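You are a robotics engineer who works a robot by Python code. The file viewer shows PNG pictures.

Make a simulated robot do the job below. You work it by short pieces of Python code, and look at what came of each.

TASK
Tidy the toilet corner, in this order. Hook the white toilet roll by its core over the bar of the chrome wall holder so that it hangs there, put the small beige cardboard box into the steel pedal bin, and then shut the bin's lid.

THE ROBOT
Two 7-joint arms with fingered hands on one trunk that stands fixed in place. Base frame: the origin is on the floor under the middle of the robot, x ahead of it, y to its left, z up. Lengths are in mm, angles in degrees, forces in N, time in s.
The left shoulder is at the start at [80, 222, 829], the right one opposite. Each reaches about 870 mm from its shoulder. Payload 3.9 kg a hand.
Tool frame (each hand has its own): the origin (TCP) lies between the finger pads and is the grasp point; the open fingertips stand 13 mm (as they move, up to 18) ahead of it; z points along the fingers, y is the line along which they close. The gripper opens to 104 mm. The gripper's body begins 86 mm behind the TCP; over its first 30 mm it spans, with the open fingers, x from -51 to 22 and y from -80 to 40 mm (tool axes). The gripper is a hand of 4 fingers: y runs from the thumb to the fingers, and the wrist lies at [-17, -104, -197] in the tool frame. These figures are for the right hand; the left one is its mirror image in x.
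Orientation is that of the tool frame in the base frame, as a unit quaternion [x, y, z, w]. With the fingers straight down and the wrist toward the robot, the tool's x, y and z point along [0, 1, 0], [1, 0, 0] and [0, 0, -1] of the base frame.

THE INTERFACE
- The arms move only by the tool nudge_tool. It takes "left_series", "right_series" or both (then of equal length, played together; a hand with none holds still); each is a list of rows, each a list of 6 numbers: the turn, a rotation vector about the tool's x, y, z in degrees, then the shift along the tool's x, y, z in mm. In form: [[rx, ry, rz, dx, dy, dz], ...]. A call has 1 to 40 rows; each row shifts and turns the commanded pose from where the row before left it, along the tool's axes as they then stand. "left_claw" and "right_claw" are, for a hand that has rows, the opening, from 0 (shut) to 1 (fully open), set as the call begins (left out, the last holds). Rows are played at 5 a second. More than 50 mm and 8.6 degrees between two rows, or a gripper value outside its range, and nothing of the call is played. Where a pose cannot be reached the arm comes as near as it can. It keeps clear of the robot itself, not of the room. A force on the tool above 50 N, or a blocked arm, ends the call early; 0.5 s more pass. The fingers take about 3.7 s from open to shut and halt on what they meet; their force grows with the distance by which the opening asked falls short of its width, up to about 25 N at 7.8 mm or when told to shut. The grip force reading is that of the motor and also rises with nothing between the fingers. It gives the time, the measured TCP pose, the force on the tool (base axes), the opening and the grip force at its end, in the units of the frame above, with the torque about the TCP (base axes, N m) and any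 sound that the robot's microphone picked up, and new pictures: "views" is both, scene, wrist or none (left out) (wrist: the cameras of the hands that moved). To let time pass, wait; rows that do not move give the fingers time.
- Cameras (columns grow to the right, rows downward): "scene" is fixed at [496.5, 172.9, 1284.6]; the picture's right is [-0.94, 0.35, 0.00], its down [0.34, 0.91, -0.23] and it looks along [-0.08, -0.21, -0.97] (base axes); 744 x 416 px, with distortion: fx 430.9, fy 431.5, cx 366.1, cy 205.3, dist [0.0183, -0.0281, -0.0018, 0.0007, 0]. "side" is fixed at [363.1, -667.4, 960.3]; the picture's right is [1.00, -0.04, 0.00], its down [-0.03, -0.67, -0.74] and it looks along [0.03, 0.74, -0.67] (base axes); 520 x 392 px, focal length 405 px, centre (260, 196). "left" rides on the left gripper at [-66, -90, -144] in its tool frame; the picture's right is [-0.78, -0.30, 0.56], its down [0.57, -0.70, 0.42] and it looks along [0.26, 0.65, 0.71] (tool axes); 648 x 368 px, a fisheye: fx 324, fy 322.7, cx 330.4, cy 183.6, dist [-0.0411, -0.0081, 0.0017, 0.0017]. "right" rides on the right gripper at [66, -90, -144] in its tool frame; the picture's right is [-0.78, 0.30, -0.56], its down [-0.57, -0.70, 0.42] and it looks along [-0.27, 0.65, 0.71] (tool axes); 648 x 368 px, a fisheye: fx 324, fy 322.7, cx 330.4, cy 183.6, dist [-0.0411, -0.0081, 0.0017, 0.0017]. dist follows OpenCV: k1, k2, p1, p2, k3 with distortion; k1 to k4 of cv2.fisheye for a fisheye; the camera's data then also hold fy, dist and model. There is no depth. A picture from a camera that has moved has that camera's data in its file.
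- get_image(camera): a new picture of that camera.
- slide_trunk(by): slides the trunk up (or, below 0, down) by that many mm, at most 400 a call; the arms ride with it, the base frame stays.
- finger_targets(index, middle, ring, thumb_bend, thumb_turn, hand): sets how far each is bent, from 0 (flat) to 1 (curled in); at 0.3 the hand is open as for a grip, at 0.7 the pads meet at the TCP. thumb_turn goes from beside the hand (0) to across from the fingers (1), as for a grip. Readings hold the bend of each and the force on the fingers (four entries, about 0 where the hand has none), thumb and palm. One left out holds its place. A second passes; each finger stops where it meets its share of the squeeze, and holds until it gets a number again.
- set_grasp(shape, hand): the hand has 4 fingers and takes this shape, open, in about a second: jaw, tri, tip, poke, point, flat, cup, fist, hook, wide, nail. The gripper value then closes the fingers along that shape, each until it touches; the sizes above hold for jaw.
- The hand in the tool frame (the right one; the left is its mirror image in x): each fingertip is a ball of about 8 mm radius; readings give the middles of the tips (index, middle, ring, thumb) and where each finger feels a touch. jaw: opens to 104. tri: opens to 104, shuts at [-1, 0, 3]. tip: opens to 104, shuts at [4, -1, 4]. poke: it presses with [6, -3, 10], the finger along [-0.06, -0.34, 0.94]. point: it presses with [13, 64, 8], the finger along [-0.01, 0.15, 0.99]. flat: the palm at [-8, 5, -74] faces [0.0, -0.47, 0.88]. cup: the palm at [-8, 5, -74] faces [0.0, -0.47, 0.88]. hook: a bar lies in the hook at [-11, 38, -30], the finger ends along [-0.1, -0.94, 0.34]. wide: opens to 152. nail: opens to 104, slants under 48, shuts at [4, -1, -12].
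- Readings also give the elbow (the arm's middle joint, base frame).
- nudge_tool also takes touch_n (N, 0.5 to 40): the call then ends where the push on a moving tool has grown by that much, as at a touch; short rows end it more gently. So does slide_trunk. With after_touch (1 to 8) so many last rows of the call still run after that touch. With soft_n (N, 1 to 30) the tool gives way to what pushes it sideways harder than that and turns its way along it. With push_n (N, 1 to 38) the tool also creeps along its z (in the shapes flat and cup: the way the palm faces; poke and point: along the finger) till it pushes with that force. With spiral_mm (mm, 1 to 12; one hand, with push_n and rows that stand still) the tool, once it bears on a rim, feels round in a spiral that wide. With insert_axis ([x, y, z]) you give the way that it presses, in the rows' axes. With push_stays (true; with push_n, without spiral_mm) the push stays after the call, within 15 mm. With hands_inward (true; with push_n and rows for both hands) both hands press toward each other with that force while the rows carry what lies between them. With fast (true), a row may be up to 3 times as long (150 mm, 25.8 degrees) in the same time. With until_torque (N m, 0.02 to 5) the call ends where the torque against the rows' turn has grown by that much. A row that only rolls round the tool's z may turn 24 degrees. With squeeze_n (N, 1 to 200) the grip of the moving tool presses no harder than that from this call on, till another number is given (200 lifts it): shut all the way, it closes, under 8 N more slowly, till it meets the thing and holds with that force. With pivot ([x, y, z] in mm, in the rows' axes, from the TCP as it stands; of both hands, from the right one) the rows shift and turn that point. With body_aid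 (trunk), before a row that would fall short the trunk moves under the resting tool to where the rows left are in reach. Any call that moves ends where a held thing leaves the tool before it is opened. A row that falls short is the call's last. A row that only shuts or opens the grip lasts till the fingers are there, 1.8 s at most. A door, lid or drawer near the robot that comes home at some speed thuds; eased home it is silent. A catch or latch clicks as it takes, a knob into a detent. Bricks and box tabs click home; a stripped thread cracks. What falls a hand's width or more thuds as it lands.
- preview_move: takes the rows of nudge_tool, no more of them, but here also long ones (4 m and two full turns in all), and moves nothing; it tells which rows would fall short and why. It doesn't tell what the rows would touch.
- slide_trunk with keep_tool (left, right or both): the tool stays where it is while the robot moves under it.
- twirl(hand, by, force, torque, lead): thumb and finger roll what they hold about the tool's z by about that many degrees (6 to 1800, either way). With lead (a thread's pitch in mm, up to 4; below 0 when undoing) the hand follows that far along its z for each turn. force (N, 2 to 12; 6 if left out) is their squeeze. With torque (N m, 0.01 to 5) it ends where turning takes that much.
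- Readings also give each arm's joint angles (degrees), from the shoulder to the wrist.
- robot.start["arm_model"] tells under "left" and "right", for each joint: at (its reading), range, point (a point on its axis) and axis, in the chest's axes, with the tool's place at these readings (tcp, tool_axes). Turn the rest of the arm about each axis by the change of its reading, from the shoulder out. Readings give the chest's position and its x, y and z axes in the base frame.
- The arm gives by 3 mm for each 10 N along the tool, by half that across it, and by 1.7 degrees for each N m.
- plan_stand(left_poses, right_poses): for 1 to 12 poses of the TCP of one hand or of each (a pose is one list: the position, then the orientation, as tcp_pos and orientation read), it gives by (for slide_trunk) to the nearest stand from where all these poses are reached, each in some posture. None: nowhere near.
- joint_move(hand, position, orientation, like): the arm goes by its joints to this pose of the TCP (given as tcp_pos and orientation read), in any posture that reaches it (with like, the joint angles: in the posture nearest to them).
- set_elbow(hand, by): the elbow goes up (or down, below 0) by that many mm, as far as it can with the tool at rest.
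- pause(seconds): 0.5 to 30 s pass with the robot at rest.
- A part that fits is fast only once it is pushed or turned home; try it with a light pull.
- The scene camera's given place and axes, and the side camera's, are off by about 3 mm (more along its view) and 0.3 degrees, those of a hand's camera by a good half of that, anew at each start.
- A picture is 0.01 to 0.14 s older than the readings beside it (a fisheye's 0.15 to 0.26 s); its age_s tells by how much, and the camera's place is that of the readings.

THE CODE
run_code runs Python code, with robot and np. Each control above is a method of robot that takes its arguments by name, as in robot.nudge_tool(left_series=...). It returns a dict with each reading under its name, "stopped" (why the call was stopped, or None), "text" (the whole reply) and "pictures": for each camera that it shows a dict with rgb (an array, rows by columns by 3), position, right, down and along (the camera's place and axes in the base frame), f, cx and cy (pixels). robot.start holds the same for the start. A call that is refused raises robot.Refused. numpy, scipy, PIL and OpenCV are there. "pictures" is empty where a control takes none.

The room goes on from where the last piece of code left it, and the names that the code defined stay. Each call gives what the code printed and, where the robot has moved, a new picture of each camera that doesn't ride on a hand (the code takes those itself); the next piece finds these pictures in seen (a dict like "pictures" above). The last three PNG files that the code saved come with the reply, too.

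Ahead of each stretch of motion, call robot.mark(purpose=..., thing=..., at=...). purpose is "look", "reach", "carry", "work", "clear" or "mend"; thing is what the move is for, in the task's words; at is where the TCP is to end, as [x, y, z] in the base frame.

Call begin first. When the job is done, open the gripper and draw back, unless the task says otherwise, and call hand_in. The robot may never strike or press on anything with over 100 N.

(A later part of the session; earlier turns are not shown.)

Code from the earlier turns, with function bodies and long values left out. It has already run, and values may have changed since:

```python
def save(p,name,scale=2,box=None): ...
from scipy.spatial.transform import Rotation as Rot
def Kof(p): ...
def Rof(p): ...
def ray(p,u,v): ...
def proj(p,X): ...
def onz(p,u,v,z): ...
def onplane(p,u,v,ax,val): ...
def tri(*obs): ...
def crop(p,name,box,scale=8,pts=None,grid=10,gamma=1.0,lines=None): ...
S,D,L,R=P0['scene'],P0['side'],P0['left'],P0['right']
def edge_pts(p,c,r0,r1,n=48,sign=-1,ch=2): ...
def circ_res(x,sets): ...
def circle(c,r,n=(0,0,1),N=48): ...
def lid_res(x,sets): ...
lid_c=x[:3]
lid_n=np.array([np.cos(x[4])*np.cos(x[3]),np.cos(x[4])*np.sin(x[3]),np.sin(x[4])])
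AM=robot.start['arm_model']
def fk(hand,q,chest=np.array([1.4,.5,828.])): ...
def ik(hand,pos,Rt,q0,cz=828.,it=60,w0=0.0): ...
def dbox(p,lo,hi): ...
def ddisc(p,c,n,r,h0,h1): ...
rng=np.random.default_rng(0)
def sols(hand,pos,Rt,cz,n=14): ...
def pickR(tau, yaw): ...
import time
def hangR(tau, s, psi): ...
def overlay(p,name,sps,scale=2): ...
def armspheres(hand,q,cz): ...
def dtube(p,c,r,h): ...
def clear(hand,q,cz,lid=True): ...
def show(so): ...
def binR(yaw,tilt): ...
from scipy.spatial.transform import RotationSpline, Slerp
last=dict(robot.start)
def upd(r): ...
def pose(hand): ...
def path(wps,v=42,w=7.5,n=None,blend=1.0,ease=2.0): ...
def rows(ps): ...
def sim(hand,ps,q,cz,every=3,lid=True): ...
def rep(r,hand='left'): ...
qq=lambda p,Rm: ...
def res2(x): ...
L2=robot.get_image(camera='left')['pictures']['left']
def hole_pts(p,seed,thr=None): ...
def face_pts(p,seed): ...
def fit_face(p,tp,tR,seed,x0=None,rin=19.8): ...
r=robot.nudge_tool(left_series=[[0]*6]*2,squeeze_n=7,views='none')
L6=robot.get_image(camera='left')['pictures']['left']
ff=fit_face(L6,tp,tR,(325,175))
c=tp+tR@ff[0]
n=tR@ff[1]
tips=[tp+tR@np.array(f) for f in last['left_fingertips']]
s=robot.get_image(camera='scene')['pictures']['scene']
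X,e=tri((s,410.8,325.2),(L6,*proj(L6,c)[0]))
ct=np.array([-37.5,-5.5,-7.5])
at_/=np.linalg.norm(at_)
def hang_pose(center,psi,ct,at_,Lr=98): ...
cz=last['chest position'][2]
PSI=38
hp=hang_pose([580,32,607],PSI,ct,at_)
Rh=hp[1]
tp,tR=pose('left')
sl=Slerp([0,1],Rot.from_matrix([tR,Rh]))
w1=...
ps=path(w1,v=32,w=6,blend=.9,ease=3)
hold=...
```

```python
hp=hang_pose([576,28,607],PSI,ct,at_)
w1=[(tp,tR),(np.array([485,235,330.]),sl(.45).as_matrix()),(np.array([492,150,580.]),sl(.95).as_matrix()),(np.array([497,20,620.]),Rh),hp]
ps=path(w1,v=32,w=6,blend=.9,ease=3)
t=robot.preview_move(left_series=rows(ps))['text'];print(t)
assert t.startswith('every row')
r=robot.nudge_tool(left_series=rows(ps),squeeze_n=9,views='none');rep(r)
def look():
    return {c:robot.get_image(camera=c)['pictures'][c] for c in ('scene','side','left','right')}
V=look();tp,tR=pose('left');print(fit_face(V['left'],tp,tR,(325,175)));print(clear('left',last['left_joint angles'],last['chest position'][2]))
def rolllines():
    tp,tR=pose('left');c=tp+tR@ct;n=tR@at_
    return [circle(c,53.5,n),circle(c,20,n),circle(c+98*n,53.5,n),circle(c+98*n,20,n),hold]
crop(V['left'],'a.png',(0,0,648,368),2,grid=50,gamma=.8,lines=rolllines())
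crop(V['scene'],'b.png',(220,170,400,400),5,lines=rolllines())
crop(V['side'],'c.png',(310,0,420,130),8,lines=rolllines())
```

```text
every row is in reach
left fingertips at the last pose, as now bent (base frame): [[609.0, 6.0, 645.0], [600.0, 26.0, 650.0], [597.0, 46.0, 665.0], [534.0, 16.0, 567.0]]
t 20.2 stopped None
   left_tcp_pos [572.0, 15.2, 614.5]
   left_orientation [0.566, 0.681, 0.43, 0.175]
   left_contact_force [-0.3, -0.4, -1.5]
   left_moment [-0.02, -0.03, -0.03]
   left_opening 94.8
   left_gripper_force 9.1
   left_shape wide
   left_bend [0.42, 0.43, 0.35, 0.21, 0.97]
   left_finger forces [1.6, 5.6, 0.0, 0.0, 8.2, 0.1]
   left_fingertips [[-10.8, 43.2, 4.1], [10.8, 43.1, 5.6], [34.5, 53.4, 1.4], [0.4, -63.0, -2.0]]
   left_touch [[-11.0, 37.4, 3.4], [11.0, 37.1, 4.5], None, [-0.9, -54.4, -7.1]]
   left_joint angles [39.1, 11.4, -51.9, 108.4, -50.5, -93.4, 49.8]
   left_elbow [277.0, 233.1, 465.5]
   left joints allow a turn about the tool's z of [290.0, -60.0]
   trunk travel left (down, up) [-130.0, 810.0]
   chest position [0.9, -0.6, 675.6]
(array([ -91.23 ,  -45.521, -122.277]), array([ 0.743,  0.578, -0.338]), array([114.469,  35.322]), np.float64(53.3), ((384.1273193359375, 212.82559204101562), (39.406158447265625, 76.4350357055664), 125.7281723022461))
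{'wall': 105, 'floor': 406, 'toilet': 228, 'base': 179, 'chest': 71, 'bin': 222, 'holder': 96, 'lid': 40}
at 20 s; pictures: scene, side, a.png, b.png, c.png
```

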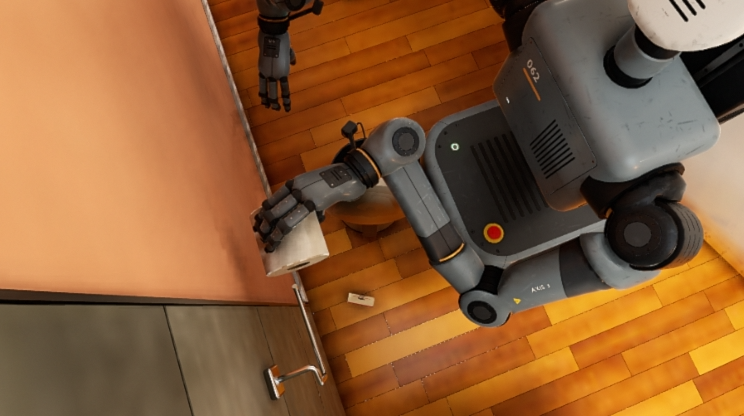

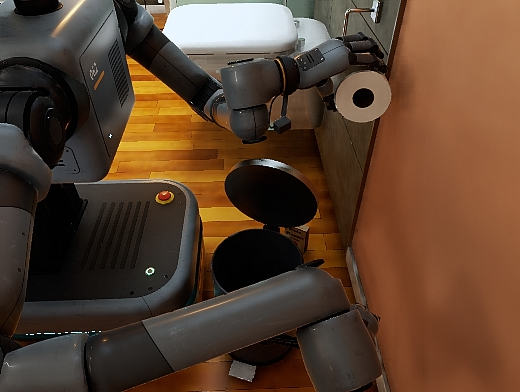

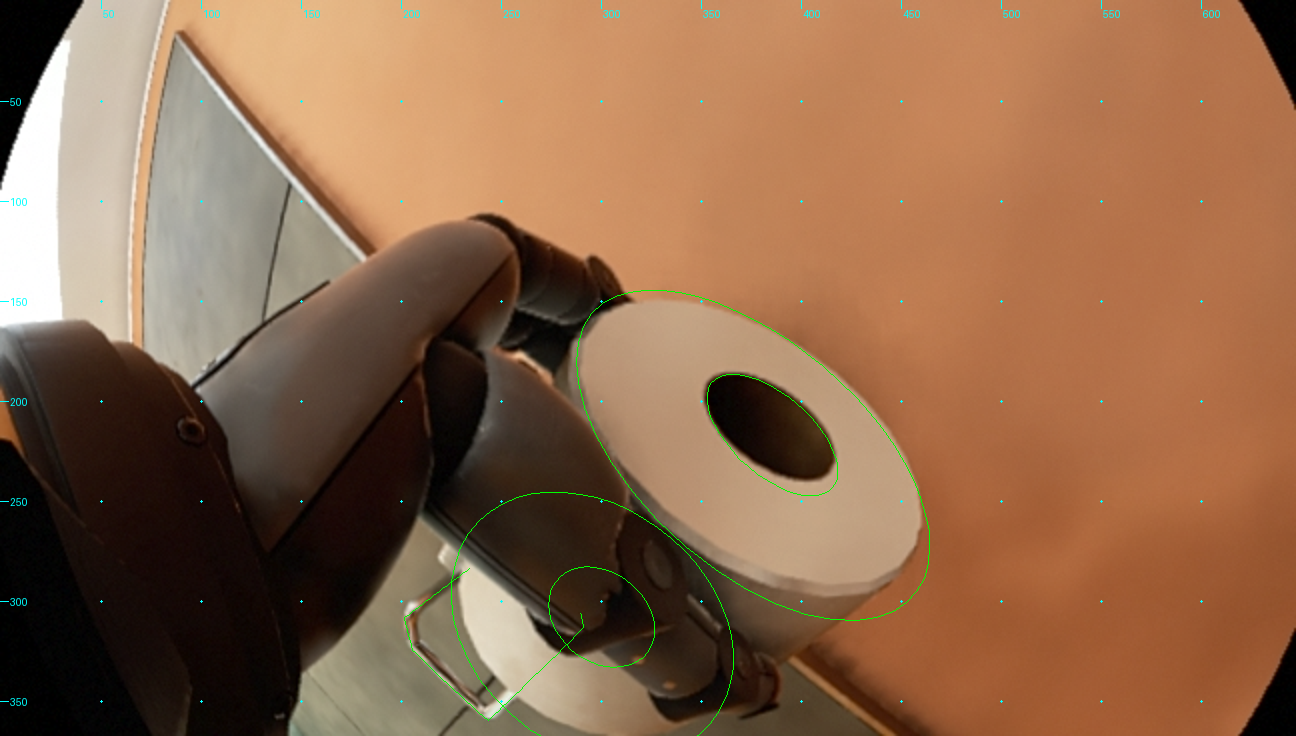

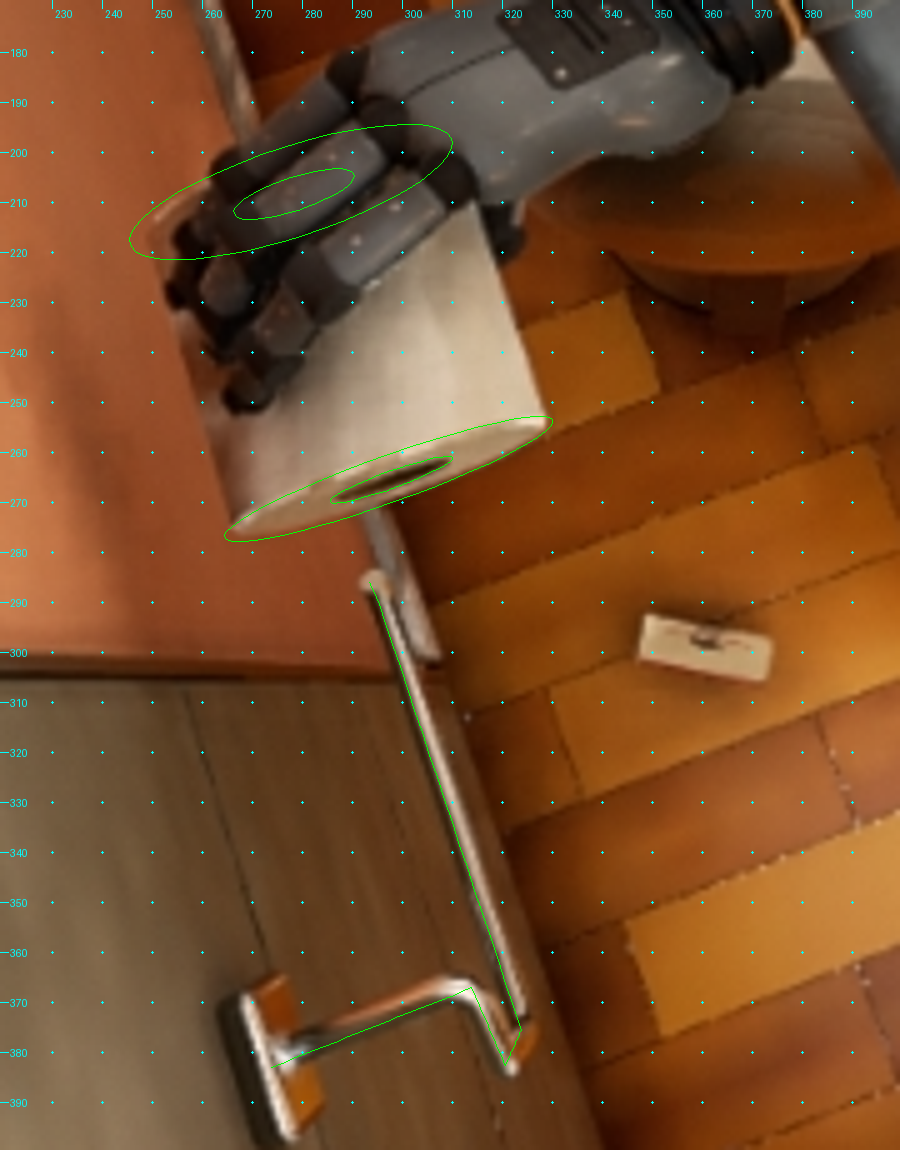

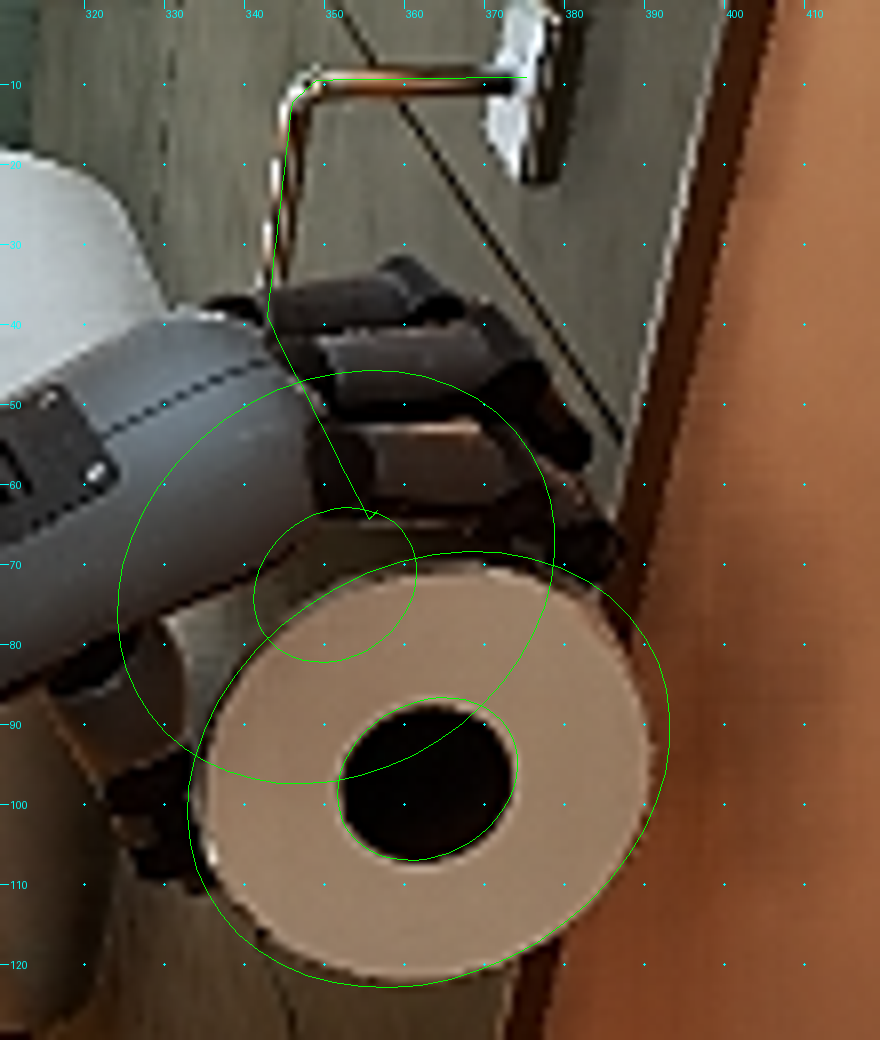

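```python
H=lambda x,y,z:hang_pose([x,y,z],PSI,ct,at_)
ps=path([pose('left'),H(585,44,607.5),H(585.5,160,607.5),H(588,172,598)],v=13,blend=.5,ease=2)
t=robot.preview_move(left_series=rows(ps))['text'];print(len(ps),t)
assert t.startswith('every row')
r=robot.nudge_tool(left_series=rows(ps),views='none');rep(r)
V=look();tp,tR=pose('left');print(tp+tR@(ct+49*at_))
crop(V['left'],'a.png',(0,0,648,368),2,grid=50,gamma=.8,lines=rolllines())
crop(V['scene'],'b.png',(220,240,400,416),6,lines=rolllines())
crop(V['side'],'c.png',(300,0,410,110),8,lines=rolllines())
```

```text
15 every row is in reach
left fingertips at the last pose, as now bent (base frame): [[620.0, 151.0, 639.0], [615.0, 171.0, 644.0], [611.0, 190.0, 660.0], [549.0, 161.0, 560.0]]
t 23.5 stopped None
   left_tcp_pos [587.5, 159.7, 610.4]
   left_orientation [0.565, 0.678, 0.436, 0.175]
   left_contact_force [-0.1, -0.3, -1.6]
   left_moment [-0.03, -0.03, -0.01]
   left_opening 94.8
   left_gripper_force 9.3
   left_shape wide
   left_bend [0.42, 0.43, 0.35, 0.21, 0.97]
   left_finger forces [1.7, 5.6, 0.0, 0.0, 8.2, 0.0]
   left_fingertips [[-10.8, 43.2, 4.1], [10.8, 43.1, 5.6], [34.5, 53.4, 1.4], [0.4, -63.0, -2.0]]
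   left_touch [[-11.1, 37.1, 4.0], [11.1, 36.8, 3.9], None, [-0.9, -54.7, -7.1]]
   left_joint angles [24.7, 31.2, -38.2, 123.9, -42.1, -80.2, 49.3]
   left_elbow [220.6, 345.7, 457.7]
   left joints allow a turn about the tool's z of [310.0, -100.0]
   trunk travel left (down, up) [-130.0, 810.0]
   chest position [0.9, -0.5, 676.0]
[589.896 171.386 600.919]
at 24 s; pictures: scene, side, a.png, b.png, c.png
```

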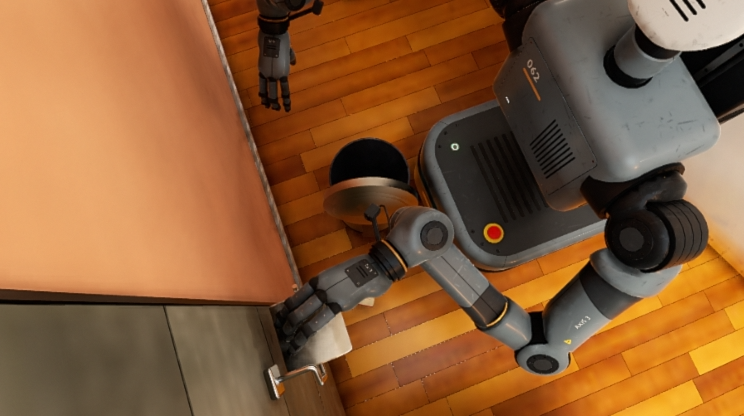

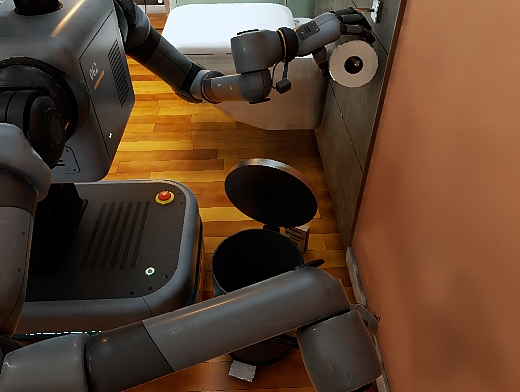

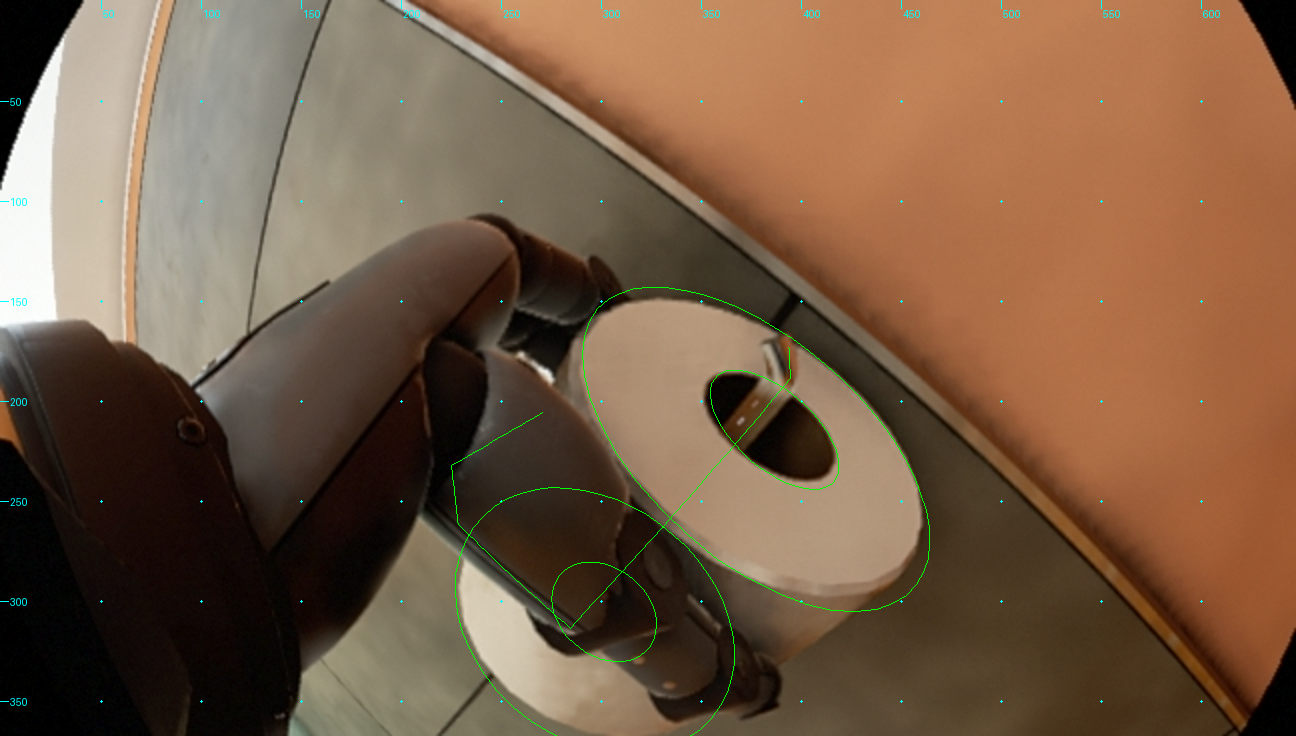

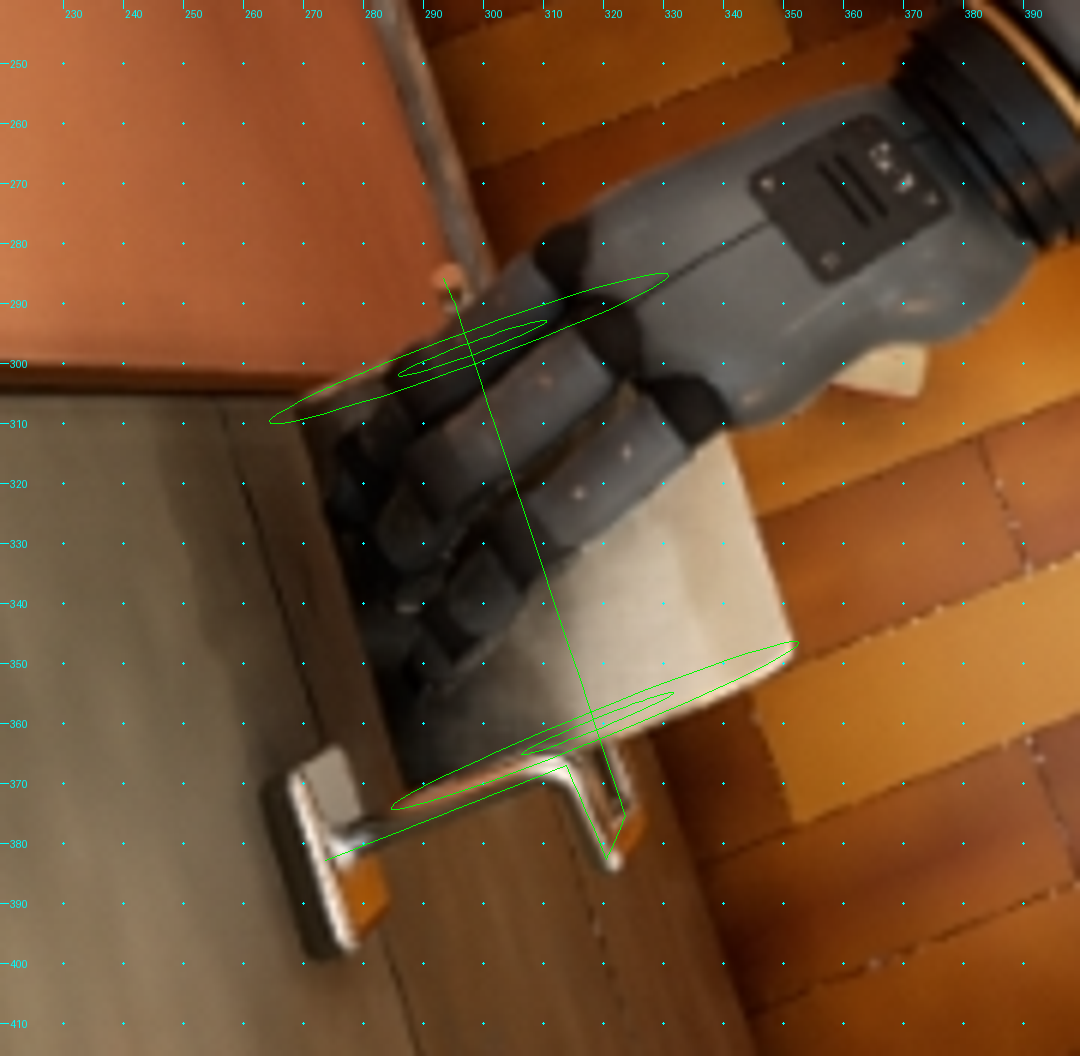

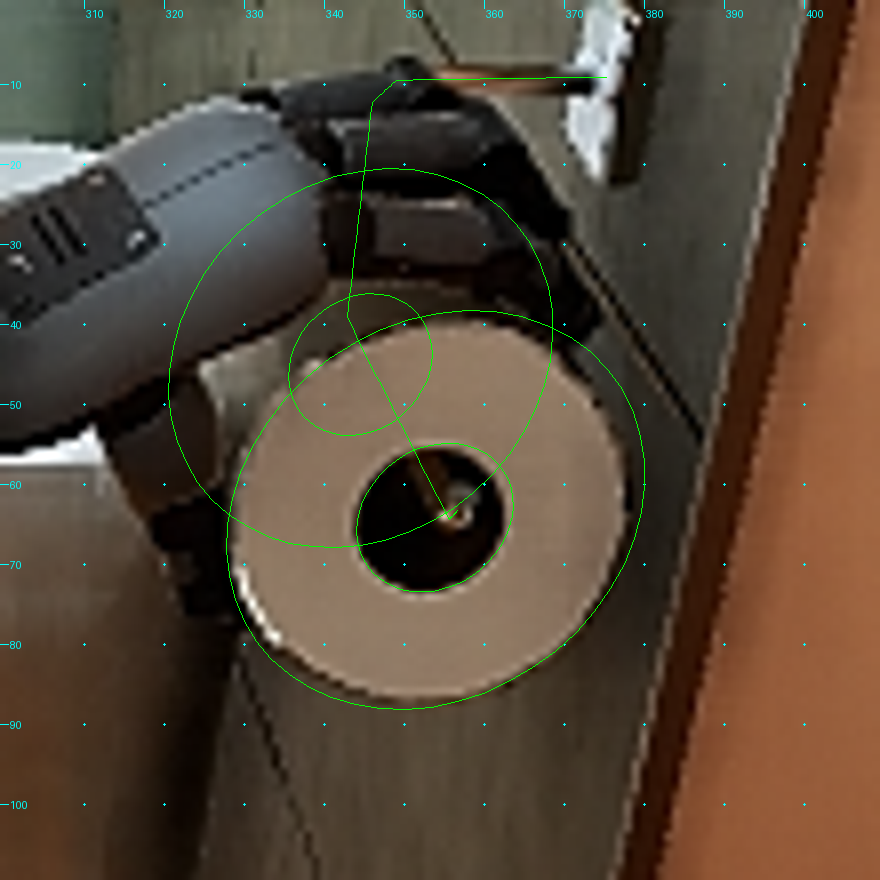

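```python
tp,tR=pose('left')
r=robot.nudge_tool(left_series=rows([(tp,tR),(tp+[0,1,-4],tR),(tp+[0,1.5,-7.5],tR)]),views='none');upd(r);print(r['left_tcp_pos'],r['left_contact_force'])
robot.mark(purpose='clear',thing='white toilet roll',at=[490.,160.,655.])
r=robot.nudge_tool(left_series=[[0]*6],left_claw=0.85,views='none');rep(r)
V=look();tp,tR=pose('left');print([(tp+tR@np.array(f)).round() for f in last['left_fingertips']])
crop(V['left'],'a.png',(0,0,648,368),2,grid=50,gamma=.8)
crop(V['scene'],'b.png',(220,240,400,416),6)
crop(V['side'],'c.png',(300,0,410,110),8)
```

```text
[587.7, 161.6, 603.1] [0.9, 0.3, -0.2]
t 25.8 stopped None
   left_tcp_pos [587.5, 161.4, 603.0]
   left_orientation [0.565, 0.678, 0.437, 0.175]
   left_contact_force [-0.8, 0.7, 0.1]
   left_mean force [0.14, 0.26, -0.11]
   left_moment [-0.02, -0.01, 0.01]
   left_opening 135.9
   left_gripper_force 0.1
   left_shape wide
   left_bend [0.23, 0.23, 0.22, 0.0, 0.96]
   left_finger forces [0.1, 0.1, 0.1, 0.0, 0.5, 0.1]
   left_fingertips [[-14.0, 70.8, -4.4], [11.2, 73.0, -4.0], [35.6, 71.9, -7.1], [-0.1, -81.0, -12.3]]
   left_touch [None, None, None, [-5.6, -55.6, -17.2]]
   left_joint angles [23.9, 31.4, -38.5, 123.4, -42.8, -79.5, 50.2]
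   left_elbow [215.4, 347.0, 457.0]
   left joints allow a turn about the tool's z of [310.0, -100.0]
   trunk travel left (down, up) [-130.0, 810.0]
   chest position [0.8, -0.6, 676.0]
[array([632., 145., 658.]), array([626., 169., 666.]), array([616., 190., 673.]), array([529., 158., 546.])]
at 26 s; pictures: scene, side, a.png, b.png, c.png
```

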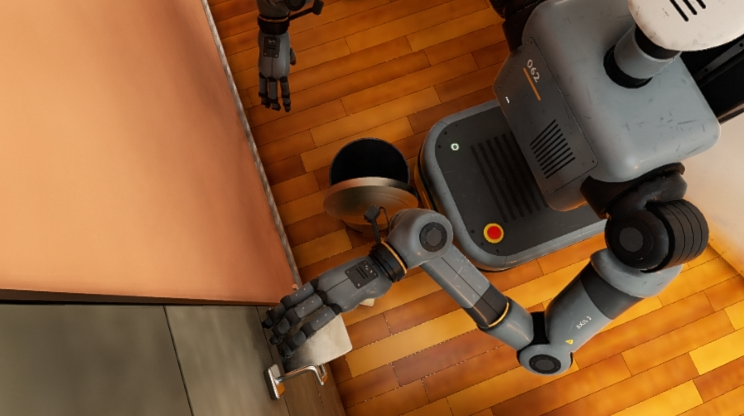

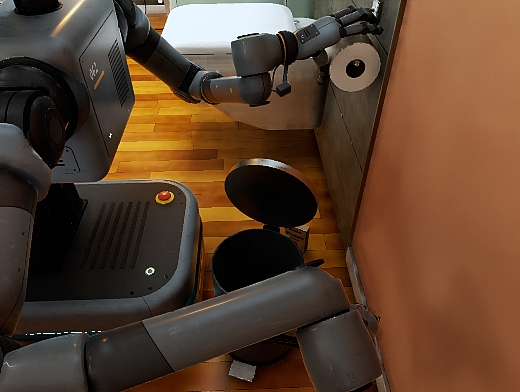

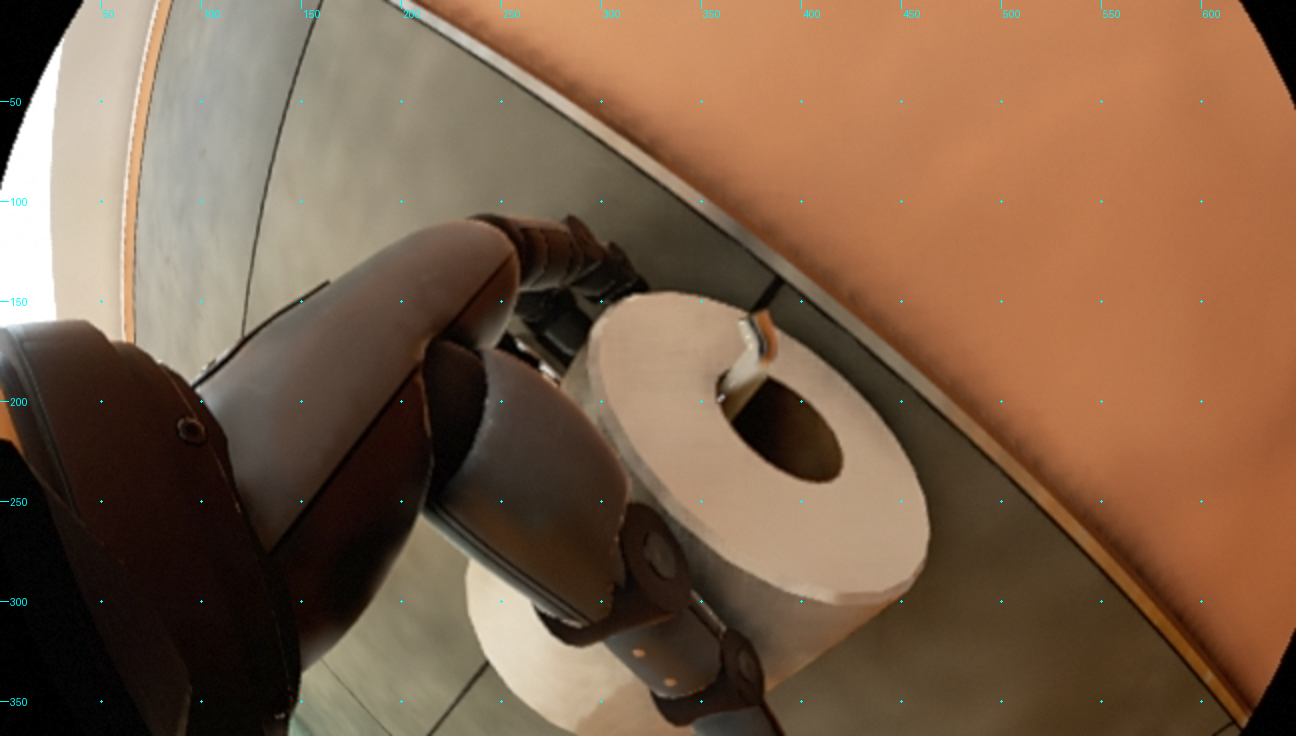

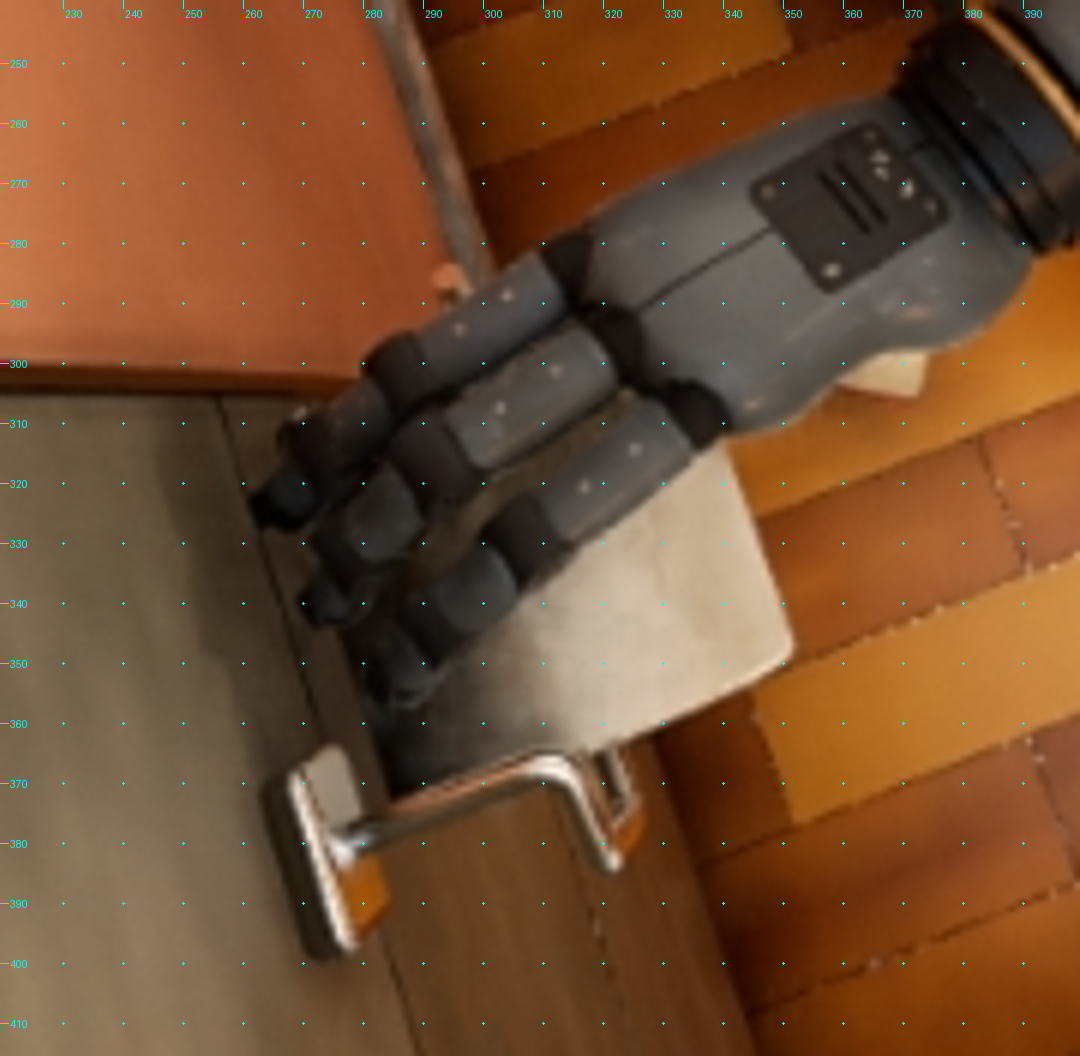

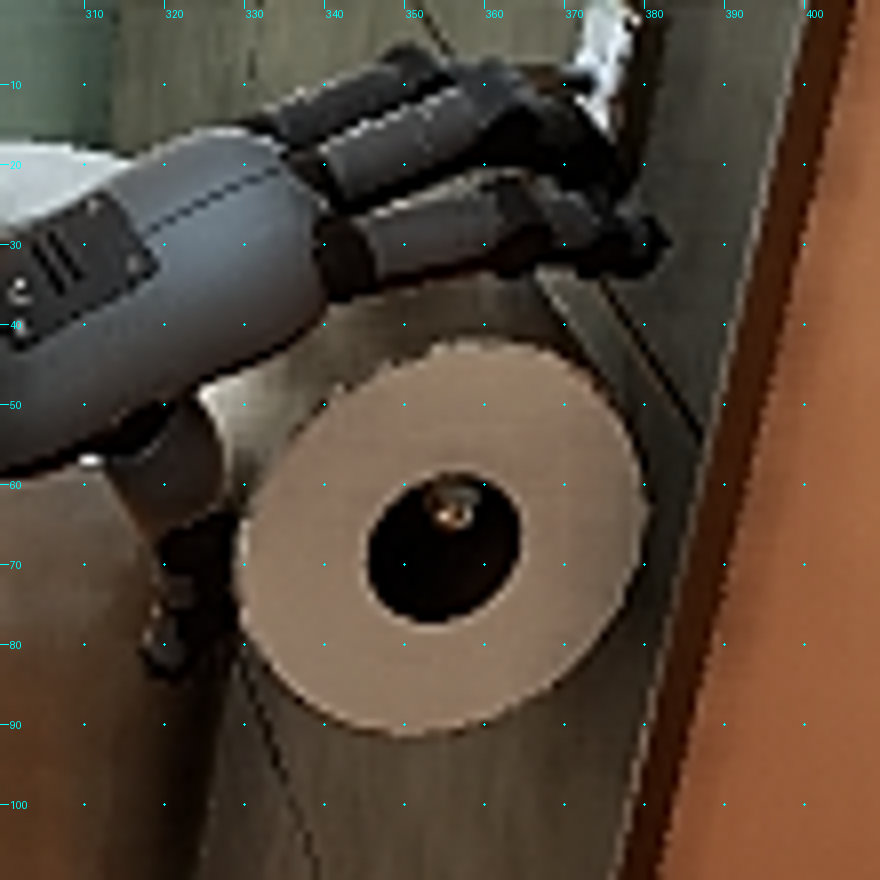

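```python
cs=[]
for o in [((S,348.7,292.3),(L,543,276.5),(R,62.5,253),(L2,444.5,238)),((S,347,301),(L,533.5,277.5),(R,59,243),(L2,430,225)),((S,372.5,306),(L,532.3,307.7),(R,36.3,253),(L2,414,254)),((S,374.2,297),(L,541.7,307),(R,40,263),(L2,430.5,268.5))]:
    X,e=tri(*o);X2,e2=tri(o[1],o[3]);print(X,e,X2,e2);cs.append((X+X2)/2)
cs=np.array(cs);bc=cs.mean(0);dl=(cs[0]+cs[1]-cs[2]-cs[3])/2;print(bc,np.linalg.norm(dl),np.degrees(np.arctan2(dl[1],dl[0])),np.linalg.norm(cs[1]+cs[2]-cs[0]-cs[3])/2)
cz=676
def manifold(hand,p,Rm,cz,q0,n=60):
    q,e=ik(hand,p,Rm,q0,cz,80);out=[]
    if e>3e-3:return out
    lo,hi=np.array(AM[hand]['range']).T
    for sg in (1,-1):
        qq_=q.copy();prev=None;part=[]
        for i in range(n):
            pp,_,pts,axs=fk(hand,qq_,np.array([1.4,.5,cz]));J=np.vstack([np.cross(axs,pp-pts).T/300,axs.T]);nv=np.linalg.svd(J)[2][-1]
            if prev is None: nv=nv*sg*np.sign(nv[2])
            elif nv@prev<0:nv=-nv
            prev=nv;qn=qq_+nv*7
            if (qn<lo+2).any() or (qn>hi-2).any():break
            qq_,e=ik(hand,p,Rm,qn,cz);part.append(qq_)
        out=part[::-1]+[q] if sg==1 else out+part
    return out
def mani_print(p,Rm,cz,q0,keys=('chest','lid','bin'),step=2,hand='left'):
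    for q in manifold(hand,p,Rm,cz,q0)[::step][:12]:
        c=clear(hand,q,cz)
        if c['chest']>0: print('    ',q.round(),[c[k] for k in keys])
for yaw,tau in ((58,-25),(-32,0)):
    print('pick',yaw,tau);mani_print(np.array([505,148,78.]),pickR(tau,yaw),cz,[15,30,-50,80,10,-60,60],('chest','lid','bin','base','toilet'),3)
for yaw in (-45,-20,10):
    Rb=binR(yaw,15);pos=np.array([375,-130,175.])+Rb[:,1]*np.array([15,15,0])
    print('bin',yaw,pos);mani_print(pos,Rb,cz,[16,0,-63,85,0,-75,50])
```

```text
[528.8 119.9  99.3] [2.1, 1.1, 3.1, 3.5] [530.7 120.8 100. ] [1.4, 1.4]
[541.1 140.5  99.5] [2.1, 1.2, 3.0, 4.0] [543.2 141.6 100.1] [1.7, 1.7]
[481.7 176.6  98.1] [2.2, 1.0, 2.9, 3.2] [483.  178.1  99.4] [1.0, 1.0]
[469.7 156.1  97.5] [2.9, 1.5, 3.3, 3.4] [470.6 158.3  99.7] [0.9, 0.9]
[506.1   148.988  99.2  ] 70.02087635127117 -31.493575633536462 23.843093863842423
pick 58 -25
     [ 36. -21.  22.  17. -75. -75.  94.] [4, -27, -5, 107, 310]
     [ 35. -18.   7.  18. -61. -78.  94.] [5, -25, -4, 105, 307]
     [ 34. -16.  -8.  20. -47. -80.  95.] [6, -22, -2, 103, 303]
     [ 33. -13. -22.  22. -33. -82.  96.] [9, -18, -1, 101, 298]
     [ 33.  -9. -37.  25. -18. -85.  98.] [14, -14, -1, 102, 290]
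     [ 34.  -5. -50.  29.  -4. -87. 101.] [23, -9, 0, 106, 281]
     [ 37.  -1. -64.  33.  10. -88. 105.] [34, -5, 0, 115, 272]
     [ 41.   3. -77.  38.  24. -89. 109.] [46, -5, 1, 128, 264]
     [ 46.   6. -90.  41.  38. -88. 114.] [57, -5, 3, 143, 260]
     [  52.    7. -103.   44.   52.  -85.  119.] [65, -5, 5, 155, 261]
     [  58.    6. -116.   46.   66.  -80.  123.] [69, -6, 7, 162, 270]
     [  64.    3. -129.   47.   80.  -75.  125.] [68, -7, 8, 165, 284]
pick -32 0
     [ -0. -11.   2.  80.  14. -49. -43.] [12, 99, 139, 43, 256]
     [ -1.  -0. -10.  80.  18. -46. -31.] [40, 107, 139, 43, 243]
     [  0.  11. -22.  81.  21. -41. -18.] [67, 107, 139, 54, 196]
     [  3.  21. -33.  82.  23. -36.  -5.] [91, 110, 139, 69, 152]
     [  8.  29. -44.  82.  22. -32.   9.] [110, 118, 139, 81, 117]
     [ 13.  36. -55.  82.  19. -27.  24.] [124, 123, 139, 89, 92]
     [ 19.  41. -66.  81.  14. -23.  39.] [134, 123, 139, 94, 77]
     [ 25.  44. -76.  80.   7. -19.  54.] [141, 123, 139, 99, 69]
     [ 31.  45. -85.  78.  -2. -17.  70.] [146, 123, 139, 107, 66]
     [ 36.  46. -92.  76. -11. -15.  86.] [149, 123, 139, 118, 67]
     [ 41.  46. -99.  74. -21. -13. 102.] [150, 123, 139, 123, 72]
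bin -45 [ 385.245 -140.245  175.   ]
     [  9.  -6. -56.  83.  -2. -72.  14.] [9, 18, 15]
     [ 15.  -1. -61.  85.   4. -72.  22.] [23, 13, 15]
     [ 21.   4. -67.  87.  10. -70.  29.] [37, 2, 15]
     [ 28.   8. -74.  88.  16. -69.  37.] [50, -8, 15]
     [ 36.  12. -80.  89.  21. -66.  44.] [63, -20, 15]
     [ 43.  14. -87.  90.  26. -63.  51.] [75, -30, 15]
     [ 51.  15. -94.  91.  30. -59.  58.] [85, -40, 15]
     [  59.   15. -101.   92.   34.  -54.   66.] [91, -43, 15]
     [  67.   14. -108.   92.   37.  -50.   73.] [94, -43, 15]
     [  74.   12. -115.   92.   39.  -44.   81.] [93, -43, 15]
bin -20 [ 388.615 -134.955  175.   ]
     [  7.  -8. -57.  82. -13. -75.  41.] [5, 31, 20]
     [ 13.  -2. -62.  83.  -6. -76.  48.] [18, 27, 20]
     [ 19.   2. -68.  85.   1. -76.  55.] [31, 15, 20]
     [ 26.   6. -74.  87.   7. -76.  62.] [44, 4, 20]
     [ 33.  10. -80.  88.  13. -74.  69.] [56, -5, 20]
     [ 41.  12. -87.  89.  19. -72.  76.] [68, -15, 20]
     [ 49.  13. -93.  91.  24. -69.  83.] [79, -25, 20]
     [  57.   14. -100.   91.   29.  -65.   90.] [86, -34, 20]
     [  65.   13. -107.   92.   34.  -61.   97.] [90, -41, 20]
     [  72.   11. -113.   93.   38.  -56.  104.] [90, -43, 20]
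bin 10 [ 389.269 -127.484  175.   ]
     [ 14.  -4. -64.  81. -11. -85.  79.] [12, 37, 25]
     [ 20.   0. -70.  82.  -4. -86.  85.] [24, 24, 25]
     [ 27.   4. -75.  84.   4. -86.  92.] [36, 11, 25]
     [ 34.   7. -81.  86.  11. -86.  98.] [48, -1, 25]
     [ 41.   9. -87.  87.  19. -84. 105.] [60, -12, 25]
     [ 48.  10. -93.  89.  26. -81. 111.] [70, -20, 25]
     [  56.   11. -100.   90.   32.  -78.  118.] [78, -27, 25]
     [  64.   10. -106.   91.   38.  -74.  124.] [82, -31, 25]
     [  72.    8. -112.   92.   44.  -69.  129.] [83, -33, 25]
at 26 s; pictures: none, as the robot has not moved
```

```python
BY=58.5;BT=28
Rb0=pickR(BT,BY);Bp=np.array([506.5,149.3,80.])+np.array([0.853,-0.522,0])*3
print('pick');mani_print(Bp,Rb0,cz,[15,30,-50,80,10,-60,60],('chest','lid','bin','base','toilet'),2)
ex=np.array([0.853,-0.522,0]);ey=np.array([0.522,0.853,0])
boxT=np.array([Rb0.T@(np.array([506.5,149.3,z])+a*35*ex+b*12*ey-Bp) for a in(-1,1) for b in(-1,1) for z in (0,50,100)])
fing=np.array([[x,y,z,r] for x in(-12,11,35) for y,z,r in((35,3,10),(48,-15,10),(52,-35,11),(30,-68,14))]+[[0,-35,3,10],[0,-42,-22,11],[0,-42,-50,14],[0,-38,-80,18],[17,-58,-135,36],[-35,-85,-150,14]],float)
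def handclear(p,Rm,box=True):
    sp=np.c_[p+fing[:,:3]@Rm.T,fing[:,3]]
    if box: sp=np.vstack([sp,np.c_[p+boxT@Rm.T,np.zeros(len(boxT))]])
    return round(float((dtube(sp[:,:3],[379,-120],97,272)-sp[:,3]).min())),round(float((ddisc(sp[:,:3],lid_c,lid_n,101,0,24)-sp[:,3]).min()))
def binR3(yaw,tilt,tau): return pickR(tau,yaw)@Rot.from_euler('x',tilt,degrees=True).as_matrix()
def ik_q3(p,Rm,q0,q3,cz):
    q=np.array(q0,float);q[2]=q3;ch=np.array([1.4,.5,cz]);idx=[0,1,3,4,5,6]
    for k in range(14):
        pp,Rr,pts,axs=fk('left',q,ch);e=np.r_[(p-pp)/300,Rot.from_matrix(Rm@Rr.T).as_rotvec()]
        if np.linalg.norm(e)<2e-3:return q
        J=np.vstack([np.cross(axs,pp-pts).T/300,axs.T])[:,idx];dq=np.linalg.solve(J.T@J+1e-4*np.eye(6),J.T@e);s_=np.abs(dq).max()
        q[idx]+=np.degrees(dq*min(1,.5/s_))
    return None
def score(x,z,cz,verbose=False):
    p=np.array([x[0],x[1],z]);Rm=binR3(*x[2:5]);m=min(handclear(p,Rm))
    if np.hypot(x[0]-379,x[1]+120)>70:return -200
    q=[20,0,-65,85,0,-75,60+x[2]]
    for q3 in (-58,-68,-78,-88,-98):
        q2=ik_q3(p,Rm,q,q3,cz)
        if q2 is None:return -150
        q=q2;c=clear('left',q,cz)
        if verbose:print('    ',q.round(),c['chest'],c['lid'],c['bin'],handclear(p,Rm))
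        m=min(m,c['lid'],c['bin'],(105-abs(q[5]))*2,(160-abs(q[6])))
        if q3==-88:m=min(m,c['chest']-25)
    return m
t0=time.time();best={}
for z in (150,190):
  for czz in (676,):
    x=np.array([385,-130,0,0,10.]);s0=score(x,z,czz)
    for i in range(500):
        y=x+rng.normal(size=5)*np.array([6,6,10,5,5])*(1.2-i/500);s1=score(y,z,czz)
        if s1>=s0:x,s0=y,s1
    print(z,czz,x.round(),s0);score(x,z,czz,True);best[z,czz]=x
print(time.time()-t0)
```

```text
pick
     [ -9. -13.  -9.  67. -69. -34. 118.] [2, 66, 66, -23, 285]
     [ -8.  -7. -17.  67. -62. -39. 122.] [19, 66, 70, -26, 267]
     [ -6.  -0. -25.  68. -56. -44. 126.] [36, 66, 74, -26, 249]
     [ -4.   6. -33.  69. -49. -48. 131.] [53, 66, 79, -25, 224]
     [ -1.  13. -41.  70. -43. -52. 136.] [68, 66, 81, -20, 195]
     [  3.  18. -50.  71. -37. -56. 141.] [81, 66, 81, -11, 170]
     [  8.  23. -58.  73. -31. -59. 147.] [92, 66, 81, 0, 149]
     [ 13.  27. -67.  74. -25. -62. 153.] [101, 66, 81, 8, 133]
     [ 19.  31. -76.  75. -20. -64. 158.] [109, 66, 81, 17, 121]
     [ 25.  33. -85.  76. -14. -65. 164.] [115, 66, 81, 23, 114]
150 676 [ 381. -134.   -5.    6.    3.] 14
     [ -2.  -7. -58.  79. -31. -64.  61.] 8 49 14 (19, 65)
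     [  9.   1. -68.  82. -20. -69.  72.] 29 49 14 (19, 65)
     [ 20.   7. -78.  84. -10. -72.  83.] 43 48 14 (19, 65)
     [ 31.  11. -88.  86.  -1. -72.  94.] 57 31 14 (19, 65)
     [ 43.  12. -98.  88.   8. -71. 105.] 70 14 14 (19, 65)
190 676 [ 364. -132.  -24.    1.   -2.] 27
     [-11.  -7. -58.  90. -34. -61.  35.] 8 38 27 (27, 60)
     [  4.   4. -68.  93. -23. -68.  50.] 38 38 27 (27, 60)
     [ 17.  11. -78.  95. -14. -71.  64.] 55 38 27 (27, 60)
     [ 30.  15. -88.  97.  -6. -73.  76.] 69 38 27 (27, 60)
     [ 43.  17. -98.  99.   2. -72.  89.] 82 27 27 (27, 60)
5.797306060791016
at 26 s; pictures: none, as the robot has not moved
```

```python
Rb0=pickR(0,-31.5);bc=np.array([506.5,149.3,100]);Bp=bc-[0,0,17]-1.5*Rb0[:,0]
boxT=np.array([Rb0.T@(np.array([506.5,149.3,z])+a*35*ex+b*12*ey-Bp) for a in(-1,1) for b in(-1,1) for z in (0,50,100)])
fing=np.array([[x,y,z,r] for x in(-12,11,35) for y,z,r in((51,3,9),(56,-15,9),(56,-33,10),(45,-50,10),(30,-68,14))]+[[0,-53,3,9],[0,-49,-22,10],[0,-42,-50,14],[0,-38,-80,18],[17,-58,-135,36],[-35,-85,-150,14]],float)
for z in (150,165,180):
    x=np.array([375,-132,-10,3,0.]);s0=score(x,z,676)
    for i in range(700):
        y=x+rng.normal(size=5)*np.array([5,5,8,4,4])*(1.1-i/700);s1=score(y,z,676)
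        if s1>=s0:x,s0=y,s1
    print(z,x.round(),s0);score(x,z,676,True);best[z]=x
tp,tR=pose('left');sl=Slerp([0,1],Rot.from_matrix([tR,Rb0]))
wA=[(tp,tR),(tp+[-60,0,17],tR),(np.array([455,168,612.]),sl(.08).as_matrix())]
wB=[(np.array([448,175,490.]),sl(.45).as_matrix()),(np.array([490,165,290.]),sl(.9).as_matrix()),(Bp+[0,0,65],Rb0)]
ps=path(wA+wB,v=36,w=6,blend=.7,ease=2.5)
tipsT=np.array(last['left_fingertips'])
for p,Rm in ps[:14]:
    print(p.round(),(ddisc(p+tipsT@Rm.T,np.array([590,123,592.]),np.array([0,1.,0]),54,0,100)-8).round())
sim('left',ps,last['left_joint angles'],676,2)
print(robot.preview_move(left_series=rows(ps))['text'])
```

```text
150 [ 376. -124.   -5.    7.   -2.] 14
     [ -3.  -9. -58.  78. -33. -69.  59.] 3 58 14 (17, 68)
     [  8.  -1. -68.  81. -21. -74.  70.] 24 58 14 (17, 68)
     [ 20.   5. -78.  83. -10. -77.  81.] 39 51 14 (17, 68)
     [ 31.   9. -88.  86.   0. -78.  92.] 53 32 14 (17, 68)
     [ 43.  11. -98.  88.  10. -77. 103.] 67 14 14 (17, 68)
165 [ 373. -122.  -18.    5.   -6.] 19
     [ -6.  -8. -58.  83. -34. -66.  43.] 6 50 21 (19, 65)
     [  7.   1. -68.  85. -23. -72.  55.] 30 51 21 (19, 65)
     [ 19.   8. -78.  88. -12. -75.  67.] 45 50 21 (19, 65)
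     [ 31.  11. -88.  90.  -2. -76.  79.] 59 36 21 (19, 65)
     [ 43.  13. -98.  92.   7. -75.  90.] 73 19 21 (19, 65)
180 [ 373. -135.   -1.    3.    3.] 22
     [ -8. -10. -58.  83. -40. -67.  63.] -1 60 27 (22, 69)
     [  5.  -1. -68.  86. -28. -74.  75.] 26 60 27 (22, 69)
     [ 18.   6. -78.  88. -16. -79.  87.] 41 60 27 (22, 69)
     [ 31.  10. -88.  91.  -5. -81.  98.] 56 41 27 (22, 69)
     [ 44.  12. -98.  93.   6. -80. 110.] 70 22 27 (22, 69)
[588. 161. 603.] [16. 20. 23. 15.]
[581. 161. 605.] [14. 19. 23. 19.]
[561. 161. 610.] [12. 19. 26. 34.]
[529. 162. 616.] [18. 27. 37. 62.]
[496. 164. 616.] [29. 38. 50. 96.]
[468. 167. 608.] [ 38.  46.  58. 127.]
[455. 169. 588.] [ 33.  39.  50. 146.]
[452. 171. 562.] [ 24.  26.  33. 158.]
[451. 172. 535.] [ 24.  21.  24. 170.]
[450. 174. 507.] [ 35.  29.  26. 182.]
[452. 174. 477.] [ 54.  46.  40. 194.]
[458. 173. 444.] [ 80.  71.  63. 206.]
[465. 171. 410.] [110. 102.  94. 219.]
[472. 169. 376.] [143. 137. 129. 234.]
0 [588. 161. 603.] [ 24.  31. -39. 124. -43. -80.  50.]  [216. 347. 453.] [('holder', 28), ('wall', 92)]
2 [561. 161. 610.] [ 22.  32. -39. 129. -44. -83.  48.]  [208. 350. 450.] [('holder', 55), ('lid', 103)]
4 [496. 164. 616.] [ 17.  33. -42. 141. -46. -89.  43.]  [180. 359. 441.] [('chest', 97), ('toilet', 103)]
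5 [468. 167. 608.] [-22. -21. -45. 142. -65. -48.   1.] ERR [  2.  98. 423.] [('chest', -35), ('base', 110)]
6 [455. 169. 588.] [-25. -21. -46. 142. -66. -48.   4.] ERR [-11.  96. 427.] [('chest', -38), ('base', 114)]
7 [452. 171. 562.] [-27. -21. -46. 142. -62. -49.   1.] ERR [-19.  95. 430.] [('chest', -39), ('base', 117)]
8 [451. 172. 535.] [-27. -21. -43. 142. -53. -53.  -5.] ERR [-16.  96. 429.] [('chest', -38), ('lid', 114)]
9 [450. 174. 507.] [-25. -21. -39. 142. -44. -58. -12.] ERR [ -9.  99. 425.] [('chest', -35), ('lid', 110)]
10 [452. 174. 477.] [-23. -21. -33. 142. -33. -63. -19.] ERR [  1. 102. 421.] [('chest', -32), ('base', 108)]
11 [458. 173. 444.] [-23. -21. -27. 142. -22. -66. -25.] ERR [  3. 105. 419.] [('chest', -30), ('base', 106)]
12 [465. 171. 410.] [-22. -20. -22. 140. -15. -68. -28.]  [  7. 112. 415.] [('chest', -25), ('base', 102)]
14 [479. 168. 343.] [-15. -18. -12. 130.  -4. -73. -31.]  [ 33. 128. 404.] [('chest', -14), ('base', 91)]
16 [491. 163. 275.] [-10. -15.  -6. 118.   3. -73. -34.]  [ 56. 144. 397.] [('chest', -3), ('base', 84)]
18 [499. 155. 207.] [ -7. -14.  -3. 106.   7. -66. -36.]  [ 67. 154. 394.] [('chest', 3), ('base', 79)]
20 [505. 149. 155.] [ -4. -12.  -2.  95.   9. -61. -37.]  [ 82. 163. 392.] [('chest', 8), ('base', 66)]
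21 [506. 148. 148.] [ -4. -12.  -2.  94.  10. -60. -37.]  [ 84. 164. 392.] [('chest', 9), ('base', 64)]
left hand would fall short: row 6, 7, 8, 9 (row 6: the arm would meet the robot's body; short by 23.0 mm and 5.0 degrees; another posture of the arm reaches the last pose; with body_aid the robot looks for a place from which the rows are in reach)
left fingertips at the last pose, as now bent (base frame): [[560.0, 99.0, 152.0], [574.0, 120.0, 151.0], [587.0, 141.0, 154.0], [438.0, 190.0, 158.0]]
at 26 s; pictures: scene, side
```

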